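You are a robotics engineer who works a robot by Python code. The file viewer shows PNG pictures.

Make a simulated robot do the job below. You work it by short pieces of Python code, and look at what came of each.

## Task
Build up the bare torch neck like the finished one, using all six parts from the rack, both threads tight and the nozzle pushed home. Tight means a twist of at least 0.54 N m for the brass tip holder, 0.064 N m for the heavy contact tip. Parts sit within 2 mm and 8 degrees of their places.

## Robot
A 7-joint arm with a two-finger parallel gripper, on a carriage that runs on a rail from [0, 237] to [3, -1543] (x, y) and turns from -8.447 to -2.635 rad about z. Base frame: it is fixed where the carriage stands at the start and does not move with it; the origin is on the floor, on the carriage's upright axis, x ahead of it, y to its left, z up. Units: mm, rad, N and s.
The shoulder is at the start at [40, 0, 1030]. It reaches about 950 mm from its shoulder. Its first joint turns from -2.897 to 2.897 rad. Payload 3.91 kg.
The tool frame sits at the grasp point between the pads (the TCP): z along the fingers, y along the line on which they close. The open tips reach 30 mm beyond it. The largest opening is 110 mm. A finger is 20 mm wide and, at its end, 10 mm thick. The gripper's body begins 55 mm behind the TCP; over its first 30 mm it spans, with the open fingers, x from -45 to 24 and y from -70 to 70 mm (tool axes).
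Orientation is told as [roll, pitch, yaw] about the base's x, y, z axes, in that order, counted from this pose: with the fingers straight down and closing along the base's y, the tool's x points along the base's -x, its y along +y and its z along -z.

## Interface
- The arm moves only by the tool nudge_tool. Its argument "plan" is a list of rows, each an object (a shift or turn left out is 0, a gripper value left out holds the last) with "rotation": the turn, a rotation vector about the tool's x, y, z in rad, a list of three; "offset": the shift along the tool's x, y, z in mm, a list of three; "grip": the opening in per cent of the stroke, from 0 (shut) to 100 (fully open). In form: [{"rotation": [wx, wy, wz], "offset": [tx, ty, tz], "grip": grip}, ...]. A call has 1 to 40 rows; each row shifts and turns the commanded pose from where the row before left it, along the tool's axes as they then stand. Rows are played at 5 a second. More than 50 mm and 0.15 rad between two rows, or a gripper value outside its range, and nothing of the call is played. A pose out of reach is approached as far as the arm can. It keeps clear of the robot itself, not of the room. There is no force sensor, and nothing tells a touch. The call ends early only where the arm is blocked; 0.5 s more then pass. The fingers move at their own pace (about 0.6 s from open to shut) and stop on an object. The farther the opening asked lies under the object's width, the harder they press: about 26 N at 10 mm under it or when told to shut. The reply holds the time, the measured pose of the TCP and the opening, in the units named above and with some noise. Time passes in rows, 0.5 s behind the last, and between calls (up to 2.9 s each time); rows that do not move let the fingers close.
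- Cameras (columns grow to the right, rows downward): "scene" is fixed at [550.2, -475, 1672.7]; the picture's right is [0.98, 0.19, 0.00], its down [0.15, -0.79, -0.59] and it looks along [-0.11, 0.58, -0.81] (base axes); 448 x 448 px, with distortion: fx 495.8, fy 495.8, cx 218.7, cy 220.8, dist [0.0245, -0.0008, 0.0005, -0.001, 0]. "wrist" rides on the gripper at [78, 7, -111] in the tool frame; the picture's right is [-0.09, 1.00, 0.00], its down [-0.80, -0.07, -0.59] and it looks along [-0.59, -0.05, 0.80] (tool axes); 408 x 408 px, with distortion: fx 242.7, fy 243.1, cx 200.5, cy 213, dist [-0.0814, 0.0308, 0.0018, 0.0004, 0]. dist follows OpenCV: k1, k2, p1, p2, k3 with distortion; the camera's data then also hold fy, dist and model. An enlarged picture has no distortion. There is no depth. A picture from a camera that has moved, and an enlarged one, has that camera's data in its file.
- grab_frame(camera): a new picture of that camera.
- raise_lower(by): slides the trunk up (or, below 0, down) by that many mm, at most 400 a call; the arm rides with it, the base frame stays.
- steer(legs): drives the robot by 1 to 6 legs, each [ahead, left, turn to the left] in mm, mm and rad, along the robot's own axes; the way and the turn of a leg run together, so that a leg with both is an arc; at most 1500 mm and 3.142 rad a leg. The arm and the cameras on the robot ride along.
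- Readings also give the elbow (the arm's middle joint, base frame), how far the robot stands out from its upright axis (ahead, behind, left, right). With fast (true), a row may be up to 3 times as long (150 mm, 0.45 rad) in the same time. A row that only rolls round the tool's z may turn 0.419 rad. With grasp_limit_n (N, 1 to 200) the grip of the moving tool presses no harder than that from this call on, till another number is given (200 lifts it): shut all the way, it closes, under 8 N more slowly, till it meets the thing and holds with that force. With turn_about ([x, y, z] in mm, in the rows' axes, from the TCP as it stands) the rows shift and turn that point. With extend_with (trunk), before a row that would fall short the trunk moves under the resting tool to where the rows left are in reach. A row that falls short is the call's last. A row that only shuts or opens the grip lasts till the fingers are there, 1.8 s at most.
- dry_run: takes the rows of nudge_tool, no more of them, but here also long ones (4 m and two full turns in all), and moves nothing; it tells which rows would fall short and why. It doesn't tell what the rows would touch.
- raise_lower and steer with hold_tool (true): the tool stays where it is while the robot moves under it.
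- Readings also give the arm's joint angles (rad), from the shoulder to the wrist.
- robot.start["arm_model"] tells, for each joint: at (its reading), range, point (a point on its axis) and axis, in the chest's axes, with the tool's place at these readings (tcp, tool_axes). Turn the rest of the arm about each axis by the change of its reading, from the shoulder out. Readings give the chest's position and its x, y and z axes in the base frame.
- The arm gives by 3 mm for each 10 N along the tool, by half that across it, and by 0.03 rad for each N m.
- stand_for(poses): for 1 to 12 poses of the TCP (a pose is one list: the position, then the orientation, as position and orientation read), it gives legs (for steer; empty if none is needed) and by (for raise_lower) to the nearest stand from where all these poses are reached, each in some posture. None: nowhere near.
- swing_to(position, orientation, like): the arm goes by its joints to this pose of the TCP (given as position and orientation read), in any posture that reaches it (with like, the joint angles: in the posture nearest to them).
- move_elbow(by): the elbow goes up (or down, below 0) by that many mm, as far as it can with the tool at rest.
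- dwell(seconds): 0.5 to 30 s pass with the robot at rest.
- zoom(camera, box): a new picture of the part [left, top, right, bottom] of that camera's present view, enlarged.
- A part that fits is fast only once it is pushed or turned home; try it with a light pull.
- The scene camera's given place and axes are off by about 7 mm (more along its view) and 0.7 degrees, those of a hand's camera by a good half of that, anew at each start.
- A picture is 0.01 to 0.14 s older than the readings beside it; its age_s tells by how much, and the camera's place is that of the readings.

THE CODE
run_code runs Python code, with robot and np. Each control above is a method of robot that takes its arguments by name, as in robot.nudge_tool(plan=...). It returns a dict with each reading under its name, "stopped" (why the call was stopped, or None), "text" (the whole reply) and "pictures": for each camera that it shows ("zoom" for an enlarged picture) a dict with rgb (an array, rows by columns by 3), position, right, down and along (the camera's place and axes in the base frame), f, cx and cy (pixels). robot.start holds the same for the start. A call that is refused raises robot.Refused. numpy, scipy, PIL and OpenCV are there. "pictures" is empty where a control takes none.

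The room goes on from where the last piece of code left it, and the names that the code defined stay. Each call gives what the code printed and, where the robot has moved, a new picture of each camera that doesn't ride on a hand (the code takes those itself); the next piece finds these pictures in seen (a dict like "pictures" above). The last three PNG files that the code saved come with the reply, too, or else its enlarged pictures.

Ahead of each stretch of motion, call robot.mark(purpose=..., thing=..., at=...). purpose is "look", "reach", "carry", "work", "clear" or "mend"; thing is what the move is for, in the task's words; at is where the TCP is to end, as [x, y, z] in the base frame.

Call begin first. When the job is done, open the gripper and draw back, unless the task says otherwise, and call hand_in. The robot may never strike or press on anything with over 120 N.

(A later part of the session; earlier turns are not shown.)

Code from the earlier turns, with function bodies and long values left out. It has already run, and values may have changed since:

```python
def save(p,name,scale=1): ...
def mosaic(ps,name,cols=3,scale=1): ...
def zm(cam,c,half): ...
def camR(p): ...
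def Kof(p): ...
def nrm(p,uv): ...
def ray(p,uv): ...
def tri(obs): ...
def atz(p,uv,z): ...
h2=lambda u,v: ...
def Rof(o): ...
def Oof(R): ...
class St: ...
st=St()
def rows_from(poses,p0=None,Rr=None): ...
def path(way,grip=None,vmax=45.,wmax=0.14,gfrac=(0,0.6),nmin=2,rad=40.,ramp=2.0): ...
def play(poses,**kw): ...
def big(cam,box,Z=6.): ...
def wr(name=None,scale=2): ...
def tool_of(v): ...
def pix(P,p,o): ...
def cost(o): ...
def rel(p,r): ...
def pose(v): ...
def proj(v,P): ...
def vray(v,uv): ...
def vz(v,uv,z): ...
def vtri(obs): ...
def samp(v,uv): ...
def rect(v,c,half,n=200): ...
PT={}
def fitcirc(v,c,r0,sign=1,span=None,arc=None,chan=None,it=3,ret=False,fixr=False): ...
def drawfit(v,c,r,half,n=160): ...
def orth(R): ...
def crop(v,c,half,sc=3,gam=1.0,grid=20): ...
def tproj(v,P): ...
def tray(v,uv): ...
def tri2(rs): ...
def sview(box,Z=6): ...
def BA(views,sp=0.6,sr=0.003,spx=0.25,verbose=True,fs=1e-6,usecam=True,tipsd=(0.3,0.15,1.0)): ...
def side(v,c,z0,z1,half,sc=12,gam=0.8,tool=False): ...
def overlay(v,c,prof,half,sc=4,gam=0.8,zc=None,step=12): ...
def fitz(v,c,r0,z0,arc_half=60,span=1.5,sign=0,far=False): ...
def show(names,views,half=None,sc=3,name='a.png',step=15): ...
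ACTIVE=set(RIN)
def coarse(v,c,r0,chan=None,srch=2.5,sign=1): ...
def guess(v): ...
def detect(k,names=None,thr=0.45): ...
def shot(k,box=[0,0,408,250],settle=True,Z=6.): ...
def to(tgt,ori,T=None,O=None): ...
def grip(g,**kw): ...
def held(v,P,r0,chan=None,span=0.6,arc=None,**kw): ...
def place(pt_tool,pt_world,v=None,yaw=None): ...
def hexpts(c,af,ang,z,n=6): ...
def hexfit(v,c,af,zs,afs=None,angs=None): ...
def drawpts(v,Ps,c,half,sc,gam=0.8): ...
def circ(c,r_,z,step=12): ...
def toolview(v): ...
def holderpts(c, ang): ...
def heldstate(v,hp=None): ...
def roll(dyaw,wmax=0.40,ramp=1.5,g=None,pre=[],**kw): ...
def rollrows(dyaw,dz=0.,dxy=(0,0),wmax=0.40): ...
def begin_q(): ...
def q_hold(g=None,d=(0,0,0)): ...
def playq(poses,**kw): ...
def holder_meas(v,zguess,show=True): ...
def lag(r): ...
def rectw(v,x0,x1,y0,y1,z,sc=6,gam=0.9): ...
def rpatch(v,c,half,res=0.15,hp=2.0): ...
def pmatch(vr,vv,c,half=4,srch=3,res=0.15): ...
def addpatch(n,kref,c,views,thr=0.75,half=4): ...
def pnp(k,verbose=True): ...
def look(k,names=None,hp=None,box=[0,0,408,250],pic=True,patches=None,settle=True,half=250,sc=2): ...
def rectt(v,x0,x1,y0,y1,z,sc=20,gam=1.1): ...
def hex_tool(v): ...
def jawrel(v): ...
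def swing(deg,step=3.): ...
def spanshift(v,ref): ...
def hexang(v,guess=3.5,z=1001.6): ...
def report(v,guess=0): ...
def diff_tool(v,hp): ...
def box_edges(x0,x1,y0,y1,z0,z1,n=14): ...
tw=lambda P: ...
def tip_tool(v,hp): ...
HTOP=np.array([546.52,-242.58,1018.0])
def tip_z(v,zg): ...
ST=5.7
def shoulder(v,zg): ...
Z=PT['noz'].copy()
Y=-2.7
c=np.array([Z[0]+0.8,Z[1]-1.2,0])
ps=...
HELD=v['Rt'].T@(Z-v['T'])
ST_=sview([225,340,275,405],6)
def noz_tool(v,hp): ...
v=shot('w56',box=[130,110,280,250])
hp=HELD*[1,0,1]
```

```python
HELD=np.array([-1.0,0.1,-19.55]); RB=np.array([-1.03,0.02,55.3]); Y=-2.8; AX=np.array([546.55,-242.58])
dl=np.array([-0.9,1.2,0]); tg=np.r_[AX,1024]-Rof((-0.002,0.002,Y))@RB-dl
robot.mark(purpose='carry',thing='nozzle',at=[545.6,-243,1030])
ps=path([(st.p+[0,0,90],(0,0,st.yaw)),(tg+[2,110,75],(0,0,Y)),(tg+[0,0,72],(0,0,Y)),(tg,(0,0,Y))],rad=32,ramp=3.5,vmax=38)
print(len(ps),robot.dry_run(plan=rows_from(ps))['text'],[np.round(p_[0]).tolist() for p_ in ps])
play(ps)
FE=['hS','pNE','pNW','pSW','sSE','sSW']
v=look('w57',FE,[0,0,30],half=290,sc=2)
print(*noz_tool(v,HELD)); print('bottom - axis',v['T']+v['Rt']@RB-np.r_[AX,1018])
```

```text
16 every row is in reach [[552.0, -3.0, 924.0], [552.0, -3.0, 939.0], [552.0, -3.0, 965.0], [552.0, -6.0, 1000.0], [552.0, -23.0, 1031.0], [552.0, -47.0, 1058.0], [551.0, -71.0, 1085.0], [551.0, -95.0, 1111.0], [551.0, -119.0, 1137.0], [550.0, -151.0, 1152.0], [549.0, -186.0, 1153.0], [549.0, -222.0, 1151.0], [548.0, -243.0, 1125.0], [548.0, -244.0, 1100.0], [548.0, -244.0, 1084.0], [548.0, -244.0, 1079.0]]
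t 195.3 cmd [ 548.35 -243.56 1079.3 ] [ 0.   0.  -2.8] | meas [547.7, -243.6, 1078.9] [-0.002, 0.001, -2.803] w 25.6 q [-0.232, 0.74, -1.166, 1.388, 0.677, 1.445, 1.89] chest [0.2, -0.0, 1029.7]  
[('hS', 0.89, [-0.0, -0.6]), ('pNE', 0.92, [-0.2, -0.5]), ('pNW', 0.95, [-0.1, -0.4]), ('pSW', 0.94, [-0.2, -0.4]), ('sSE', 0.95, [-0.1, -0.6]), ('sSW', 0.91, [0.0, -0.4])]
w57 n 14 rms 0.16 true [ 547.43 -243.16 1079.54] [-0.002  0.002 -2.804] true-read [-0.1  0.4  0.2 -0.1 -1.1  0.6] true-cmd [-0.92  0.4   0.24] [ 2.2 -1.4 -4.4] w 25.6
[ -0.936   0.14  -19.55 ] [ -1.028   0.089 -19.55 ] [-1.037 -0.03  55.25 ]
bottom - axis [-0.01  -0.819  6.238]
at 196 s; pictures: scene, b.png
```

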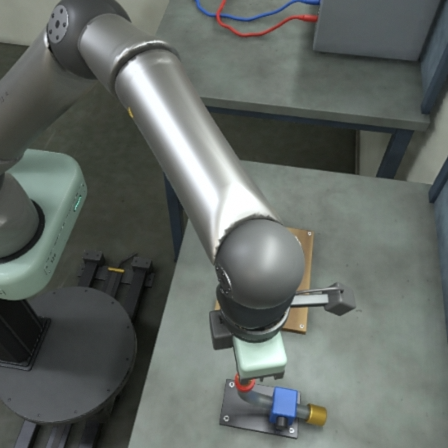

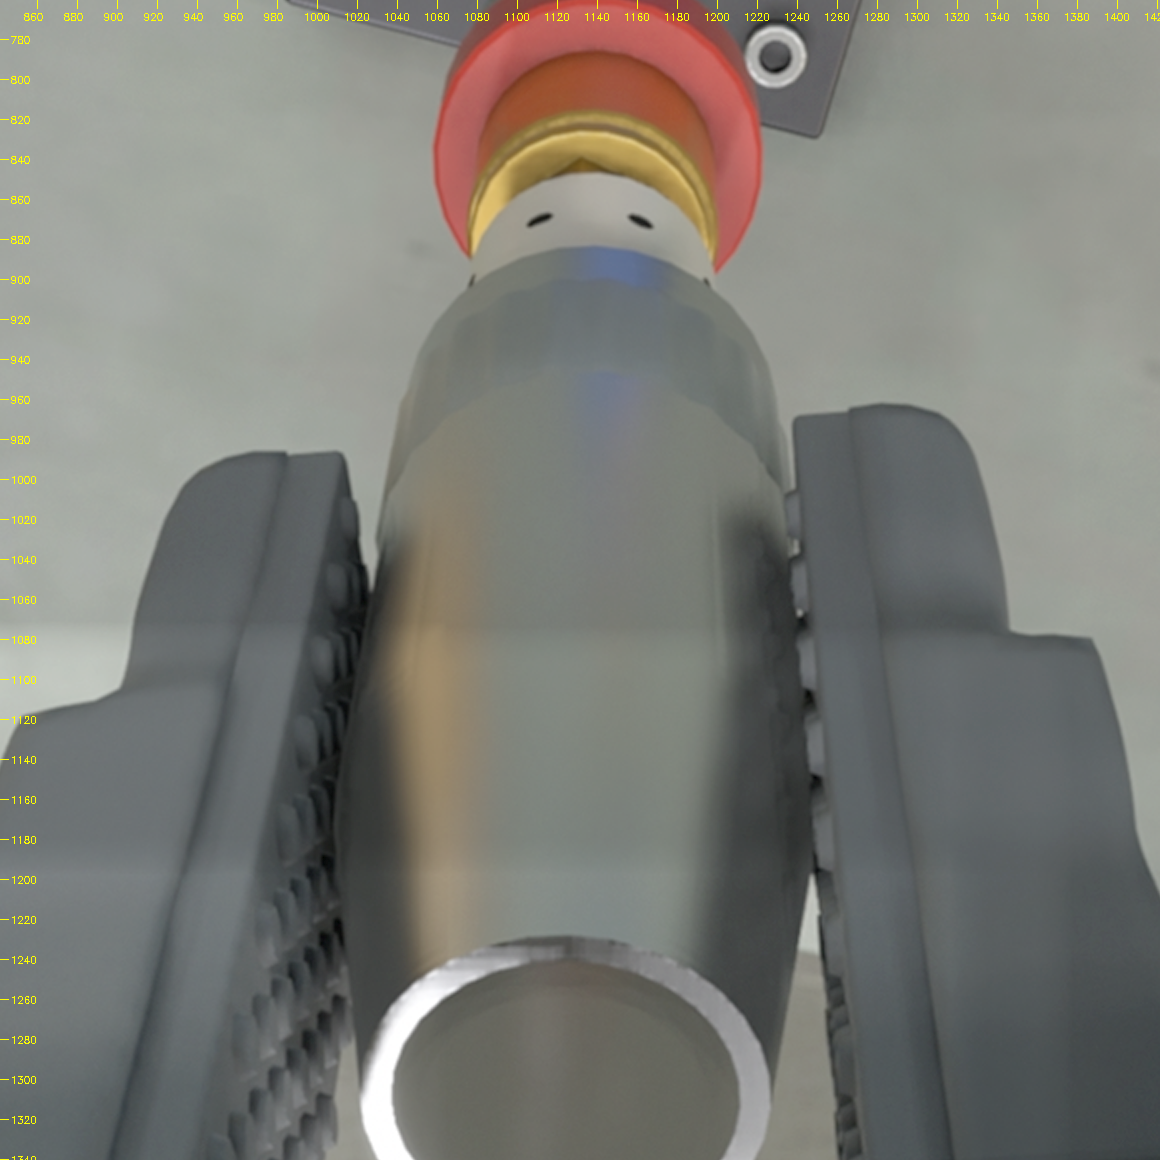

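```python
play(path([place(RB,np.r_[AX,1020.5],v),place(RB,np.r_[AX,1012],v)],vmax=4,ramp=1.,rad=1))
v=look('w58',FE,pic=False); b=v['T']+v['Rt']@RB; print('bottom',b)
if b[2]<1013.5:
    play(path([place(RB,np.r_[AX,993.5],v)],vmax=7,ramp=1.3))
    v=look('w59',FE,[0,0,30],half=290,sc=2); print('bottom',v['T']+v['Rt']@RB)
print(*noz_tool(v,HELD))
```

```text
t 197.2 cmd [ 548.36 -242.74 1067.06] [ 0.   0.  -2.8] | meas [547.1, -242.0, 1066.3] [-0.002, 0.001, -2.803] w 25.6 q [-0.244, 0.757, -1.176, 1.414, 0.698, 1.426, 1.874] chest [0.3, -0.0, 1029.3]  
[('hS', 0.89, [-0.3, -0.3]), ('pNE', 0.92, [-0.4, -0.1]), ('pNW', 0.96, [-0.3, -0.0]), ('pSW', 0.95, [-0.3, 0.0]), ('sSW', 0.92, [-0.1, -0.1])]
w58 n 12 rms 0.11 true [ 547.08 -241.95 1066.89] [-0.001  0.003 -2.804] true-read [ 0.1  0.   0.5 -0.1 -1.6  0.6] true-cmd [-1.28  0.78 -0.18] [ 2.1 -1.9 -4.4] w 25.6
bottom [ 546.217 -242.198 1011.585]
t 198.8 cmd [ 548.69 -243.12 1048.98] [ 0.   0.  -2.8] | meas [547.1, -241.9, 1047.9] [-0.002, 0.001, -2.805] w 25.6 q [-0.246, 0.77, -1.162, 1.445, 0.709, 1.388, 1.864] chest [0.2, -0.0, 1029.3]  
[('hS', 0.89, [-0.5, -0.6]), ('pNE', 0.93, [-0.7, 0.0]), ('pNW', 0.96, [-0.3, 0.1]), ('pSW', 0.95, [-0.4, 0.3]), ('sSW', 0.91, [-0.1, -0.2])]
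w59 n 12 rms 0.11 true [ 547.32 -241.99 1049.05] [-0.001  0.003 -2.804] true-read [ 0.3 -0.1  1.1 -0.2 -2.   0.5] true-cmd [-1.37  1.13  0.07] [ 2.  -2.3 -4.5] w 25.6
bottom [ 546.482 -242.235  993.743]
[ -0.943   0.138 -19.55 ] [ -1.03    0.077 -19.55 ] [-0.99   0.006 55.25 ]
at 199 s; pictures: scene, b.png
```

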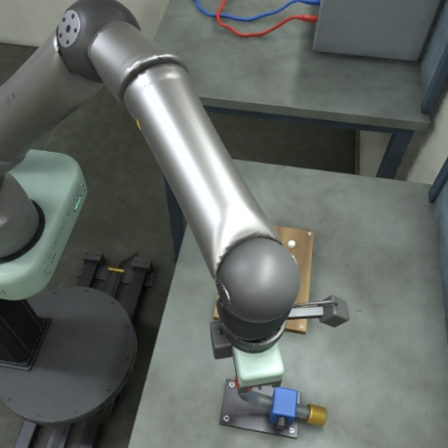

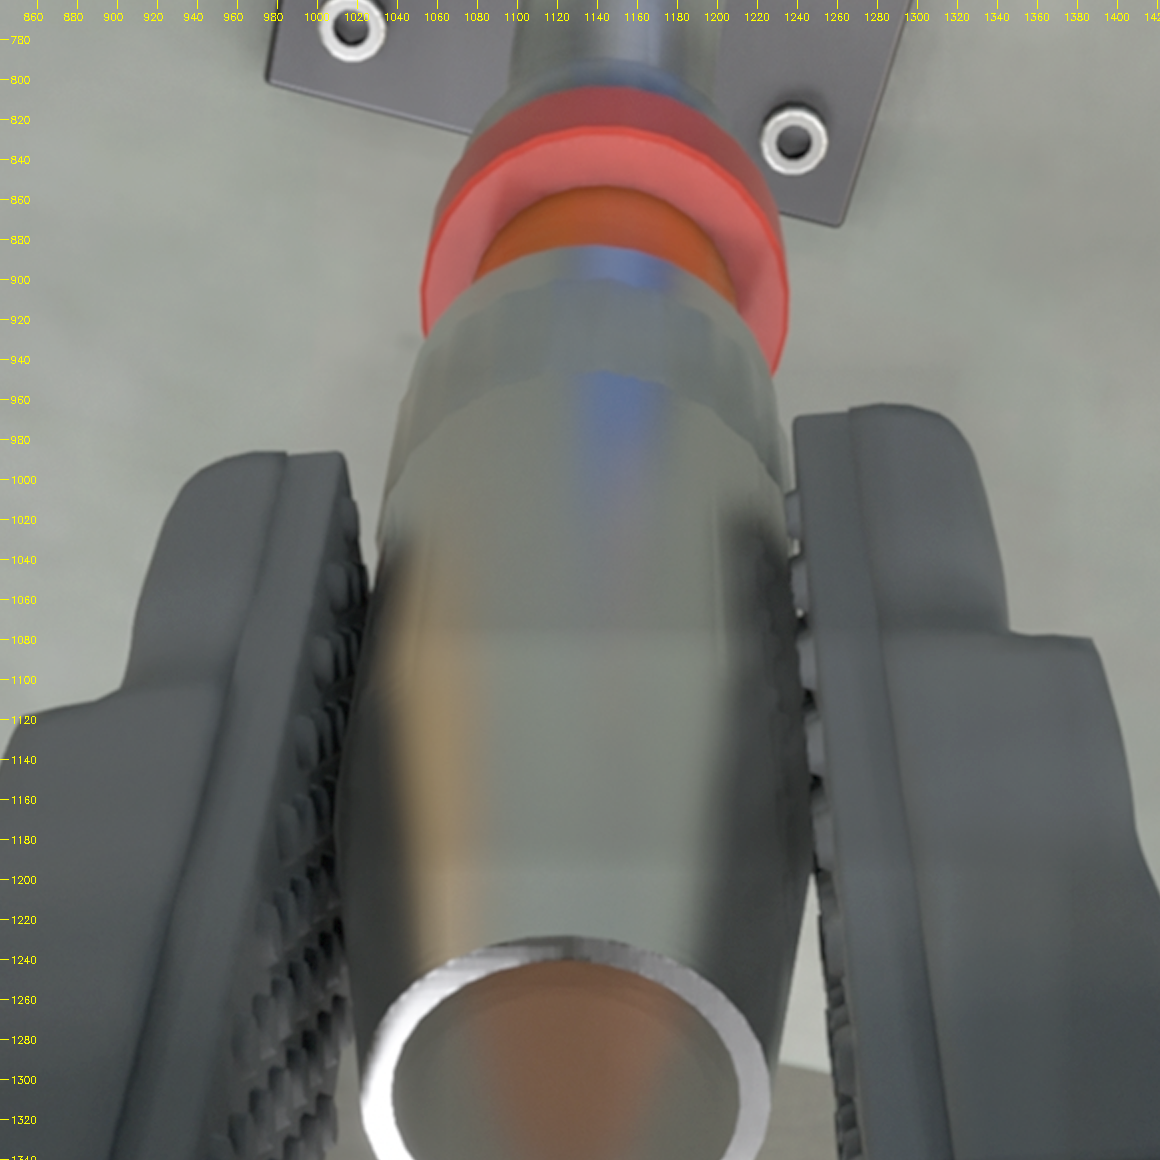

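```python
AX=np.array([546.65,-242.65])
robot.mark(purpose='work',thing='nozzle',at=[547.5,-242.4,1029.8])
play(path([place(RB,np.r_[AX,991.5],v),place(RB,np.r_[AX,984],v)],vmax=3.5,ramp=1.,rad=1))
v=look('w60',FE,[0,0,40],half=200,sc=2); print('bottom',v['T']+v['Rt']@RB); print(*noz_tool(v,HELD))
```

```text
t 200.4 cmd [ 548.86 -243.54 1039.24] [ 0.   0.  -2.8] | meas [547.9, -241.3, 1040.6] [-0.002, 0.002, -2.805] w 25.6 q [-0.244, 0.777, -1.155, 1.459, 0.716, 1.368, 1.859] chest [0.1, 0.1, 1029.4]  
[('hS', 0.89, [0.0, 1.0]), ('pNE', 0.93, [-0.1, 1.0]), ('pNW', 0.96, [-0.1, 1.0]), ('pSW', 0.95, [-0.1, 1.0]), ('sSW', 0.91, [-0.1, 1.2])]
w60 n 12 rms 0.13 true [ 547.57 -242.22 1040.51] [-0.001  0.004 -2.805] true-read [-0.3 -0.9 -0.1 -0.5 -2.1  0.4] true-cmd [-1.29  1.32  1.27] [ 2.1 -3.4 -4.6] w 25.6
bottom [ 546.79  -242.46   985.207]
[ -0.935   0.135 -19.55 ] [ -1.023   0.078 -19.55 ] [-0.973  0.019 55.25 ]
at 201 s; pictures: scene, b.png
```

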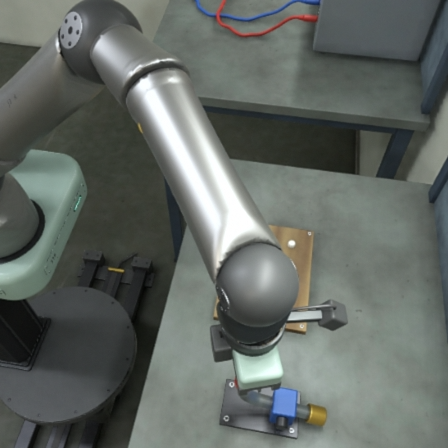

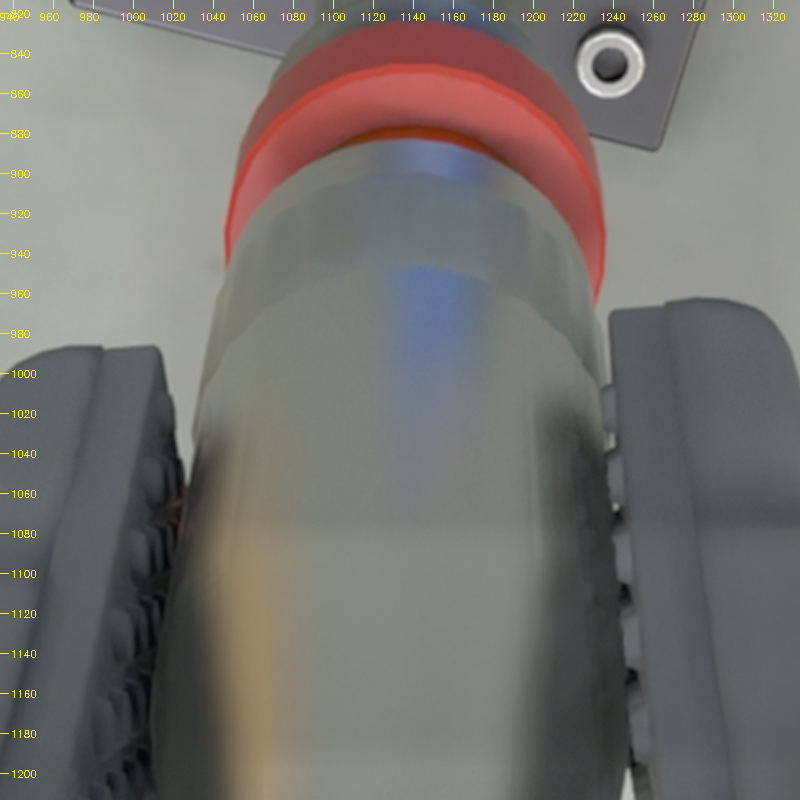

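```python
play(path([(st.p+[-0.1,-0.1,-(984-974.5+6)],(0,0,st.yaw))],vmax=3.5,ramp=1.3))
v=look('w61',FE,[0,0,40],half=200,sc=2); print('bottom',v['T']+v['Rt']@RB); print(*noz_tool(v,HELD))
```

```text
t 202.4 cmd [ 548.76 -243.64 1023.74] [ 0.   0.  -2.8] | meas [548.1, -242.6, 1029.9] [0.0, 0.002, -2.803] w 25.6 q [-0.243, 0.785, -1.145, 1.475, 0.724, 1.344, 1.85] chest [-0.4, 0.3, 1029.4]  
[('hS', 0.89, [0.0, -0.6]), ('pNE', 0.94, [0.1, -0.5]), ('pNW', 0.96, [0.0, -0.6]), ('pSW', 0.95, [0.0, -0.6]), ('sSW', 0.91, [-0.1, -0.4])]
w61 n 12 rms 0.14 true [ 547.56 -242.18 1029.79] [ 0.     0.005 -2.803] true-read [-0.5  0.4 -0.1  0.6 -2.7 -0.4] true-cmd [-1.2   1.46  6.05] [ 1.2 -4.6 -3.4] w 25.6
bottom [ 546.848 -242.471  974.485]
[ -0.976   0.117 -19.55 ] [ -1.071   0.057 -19.55 ] [-1.017 -0.032 55.25 ]
at 203 s; pictures: scene, b.png
```

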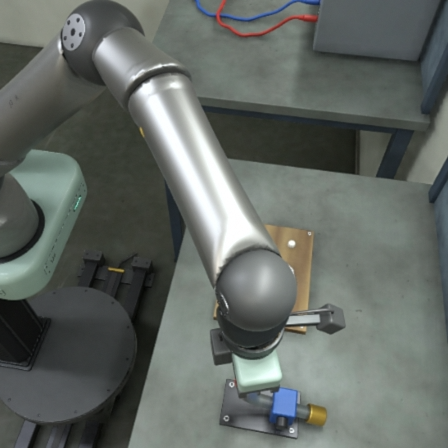

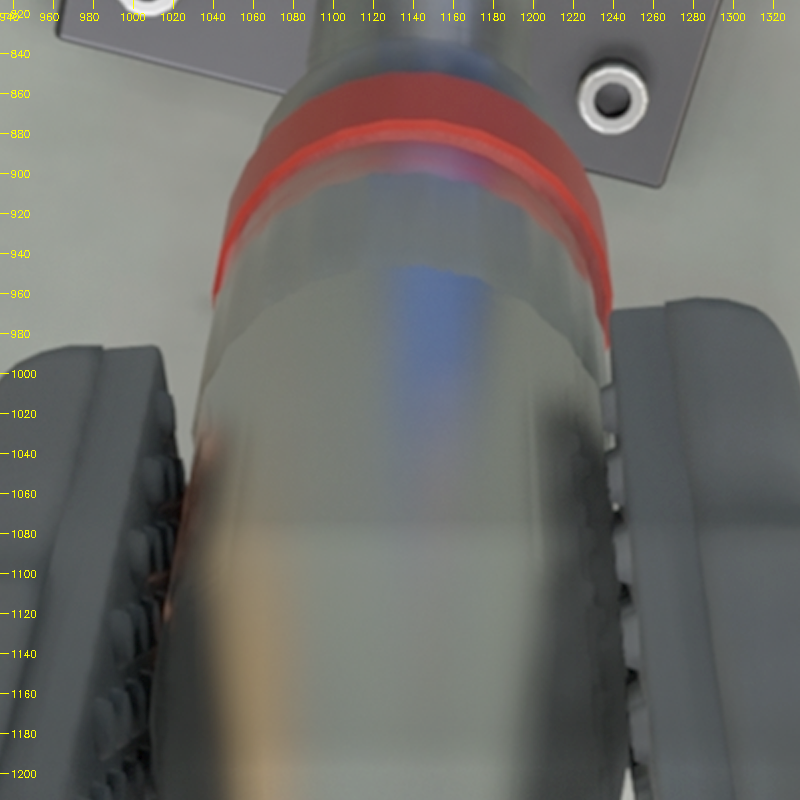

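```python
play(path([(st.p+[0,0,6.05+0.9],(0,0,st.yaw))],vmax=3.5,ramp=1.))
v=look('w62',FE,[0,0,40],half=200,sc=2); print('bottom',v['T']+v['Rt']@RB); print(*noz_tool(v,HELD))
```

```text
t 203.7 cmd [ 548.76 -243.64 1030.69] [ 0.   0.  -2.8] | meas [548.2, -242.7, 1029.9] [-0.002, 0.001, -2.803] w 25.6 q [-0.243, 0.784, -1.143, 1.475, 0.723, 1.347, 1.852] chest [0.2, 0.1, 1029.0]  
[('hS', 0.9, [0.1, -0.6]), ('pNE', 0.93, [0.2, -0.5]), ('pNW', 0.96, [0.2, -0.6]), ('pSW', 0.95, [0.2, -0.6]), ('sSW', 0.92, [0.1, -0.5])]
w62 n 12 rms 0.14 true [ 547.65 -242.31 1029.81] [-0.003  0.003 -2.804] true-read [-0.5  0.4 -0.1  0.8 -1.9 -0.6] true-cmd [-1.11  1.33 -0.88] [ 4.  -1.8 -3.6] w 25.6
bottom [ 546.789 -242.449  974.505]
[ -0.991   0.114 -19.55 ] [ -1.069   0.064 -19.55 ] [-1.015 -0.023 55.25 ]
at 204 s; pictures: scene, b.png
```

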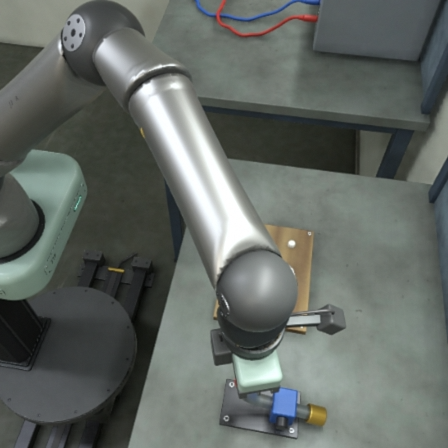

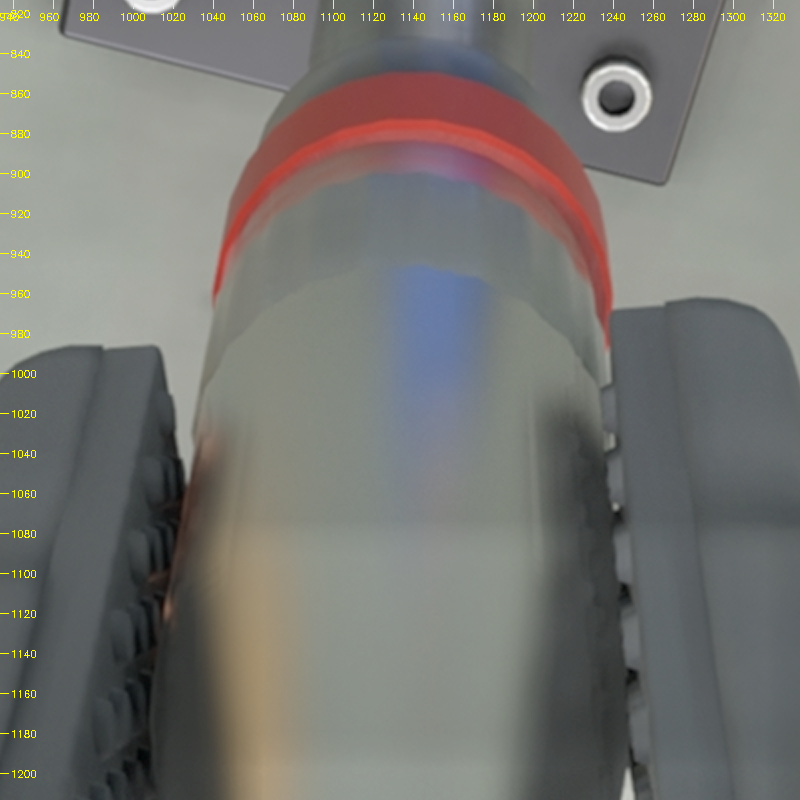

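```python
robot.mark(purpose='clear',thing='nozzle',at=[520,-170,1165])
grip(45)
ps=path([(st.p+[0,0,90],(0,0,st.yaw)),((520,-170,1165),(0,0,-2.65))],rad=30,ramp=2.5,vmax=40,grip=100,gfrac=(0.55,0.9))
print(len(ps),robot.dry_run(plan=rows_from(ps))['text'],[np.round(p_[0]).tolist() for p_ in ps])
play(ps)
v=look('w63',FE,pic=False); save(v,'a.png',0.55)
SF=sview([215,325,280,410],6)
c=np.array([546.6,-242.55,1049.3])
a=fitcirc(SF,c,8.1,span=0.8); print('nozzle top rim, scene',a)
try:
    b=fitcirc(v,c,8.1,span=0.8); print('wrist',b); print('top',vtri([(SF,proj(SF,a[0])),(v,proj(v,b[0]))]))
except Exception as e: print(e)
print('nose',tip_z(SF,1048.9))
mosaic([crop(SF,proj(SF,[546.6,-242.55,1010]),150,3,0.8,grid=0),crop(v,proj(v,[546.6,-242.55,1005]),225,2,0.8,grid=0)],'b.png',cols=2)
```

```text
t 204.8 cmd [ 548.76 -243.64 1030.69] [ 0.   0.  -2.8] | meas [547.4, -242.4, 1030.8] [-0.003, 0.001, -2.803] w 49.2 q [-0.241, 0.784, -1.143, 1.471, 0.723, 1.349, 1.852] chest [0.2, -0.1, 1029.3]  
7 every row is in reach [[549.0, -244.0, 1038.0], [549.0, -244.0, 1061.0], [549.0, -243.0, 1099.0], [542.0, -225.0, 1131.0], [530.0, -195.0, 1150.0], [522.0, -176.0, 1161.0], [520.0, -170.0, 1165.0]]
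t 206.7 cmd [ 520. -170. 1165.] [ 0.    0.   -2.65] | meas [520.4, -169.6, 1165.9] [-0.005, 0.002, -2.656] w 109.8 q [-0.471, 0.559, -1.267, 1.41, 0.534, 1.553, 1.895] chest [0.1, 0.1, 1029.4]  
[('hS', 0.85, [0.7, -0.5]), ('pNE', 0.94, [0.6, -0.5]), ('pNW', 0.93, [0.5, -0.3]), ('pSW', 'x', 0.27), ('sSW', 0.93, [0.6, -0.2])]
w63 n 11 rms 0.15 true [ 519.51 -169.45 1165.74] [-0.006  0.003 -2.655] true-read [-0.6 -0.   0.   1.3 -0.1  1.2] true-cmd [-0.49  0.55  0.74] [ 6.6  0.5 -4.7] w 109.8
nozzle top rim, scene (array([ 546.863, -242.659, 1049.3  ]), np.float64(8.131997714986099), 0.008811859279709476)
wrist (array([ 546.885, -243.102, 1049.3  ]), np.float64(8.12345621204385), 0.013304207560567605)
top (array([ 546.928, -242.869, 1049.82 ]), [0.06, 0.06])
nose [ 546.704 -242.575 1049.043]
at 207 s; pictures: scene, a.png, b.png
```

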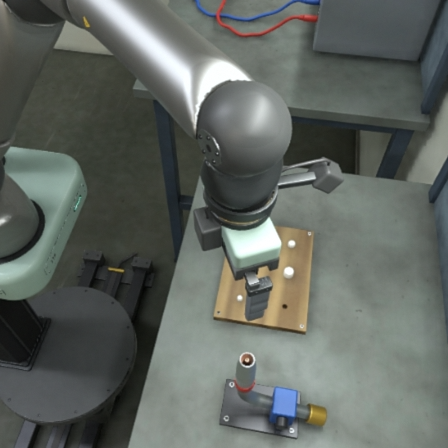

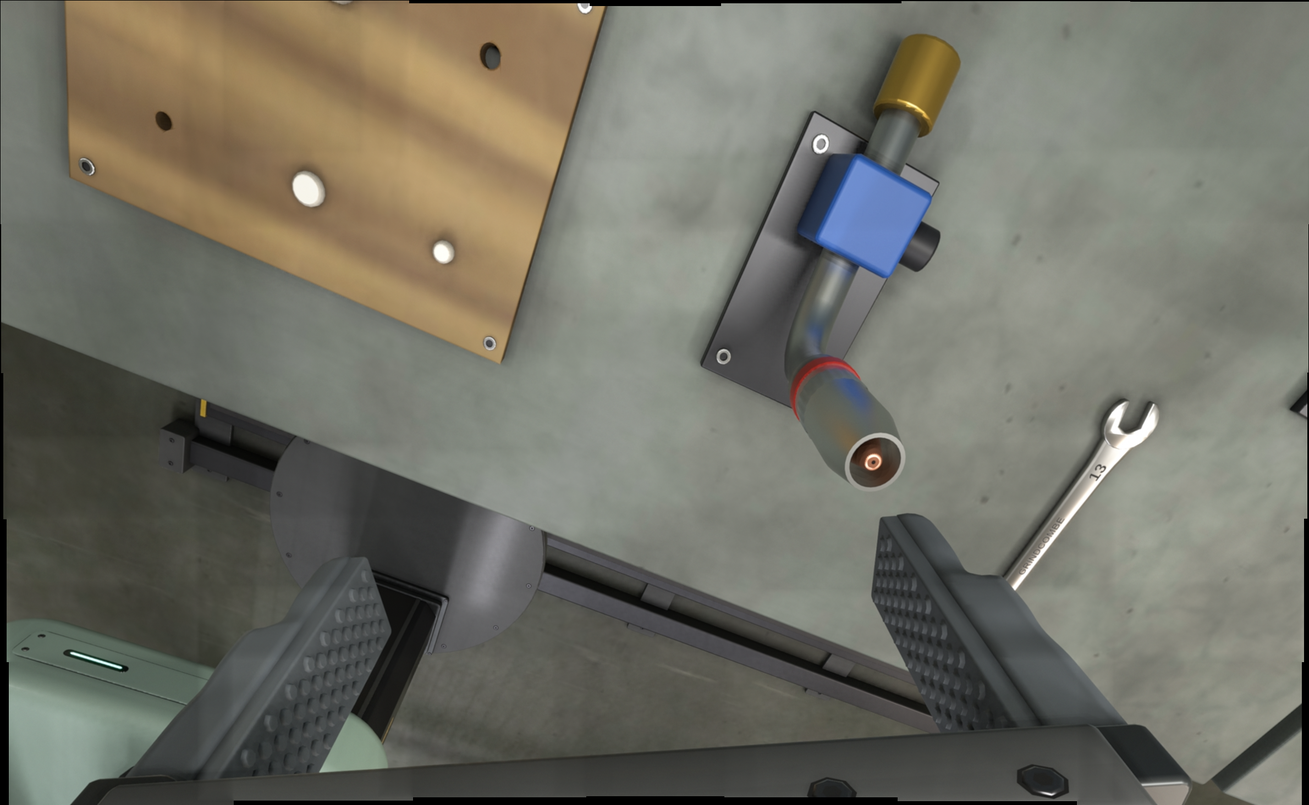

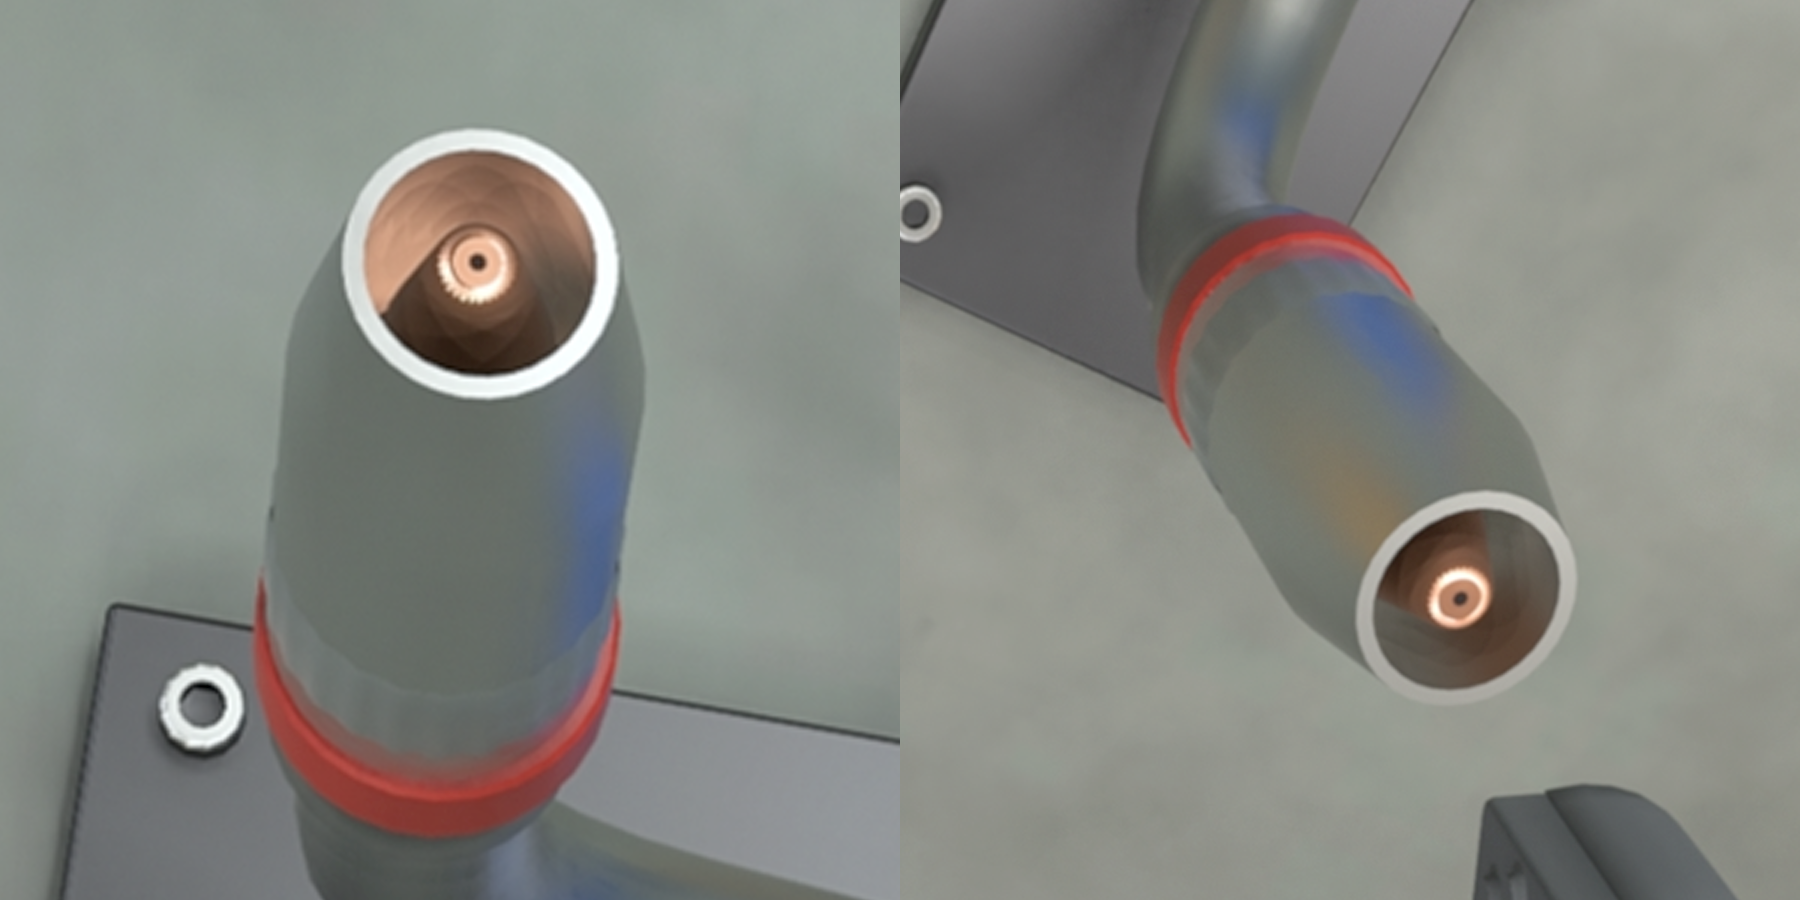

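Request:
hand_in()

```text
Handed in.
```

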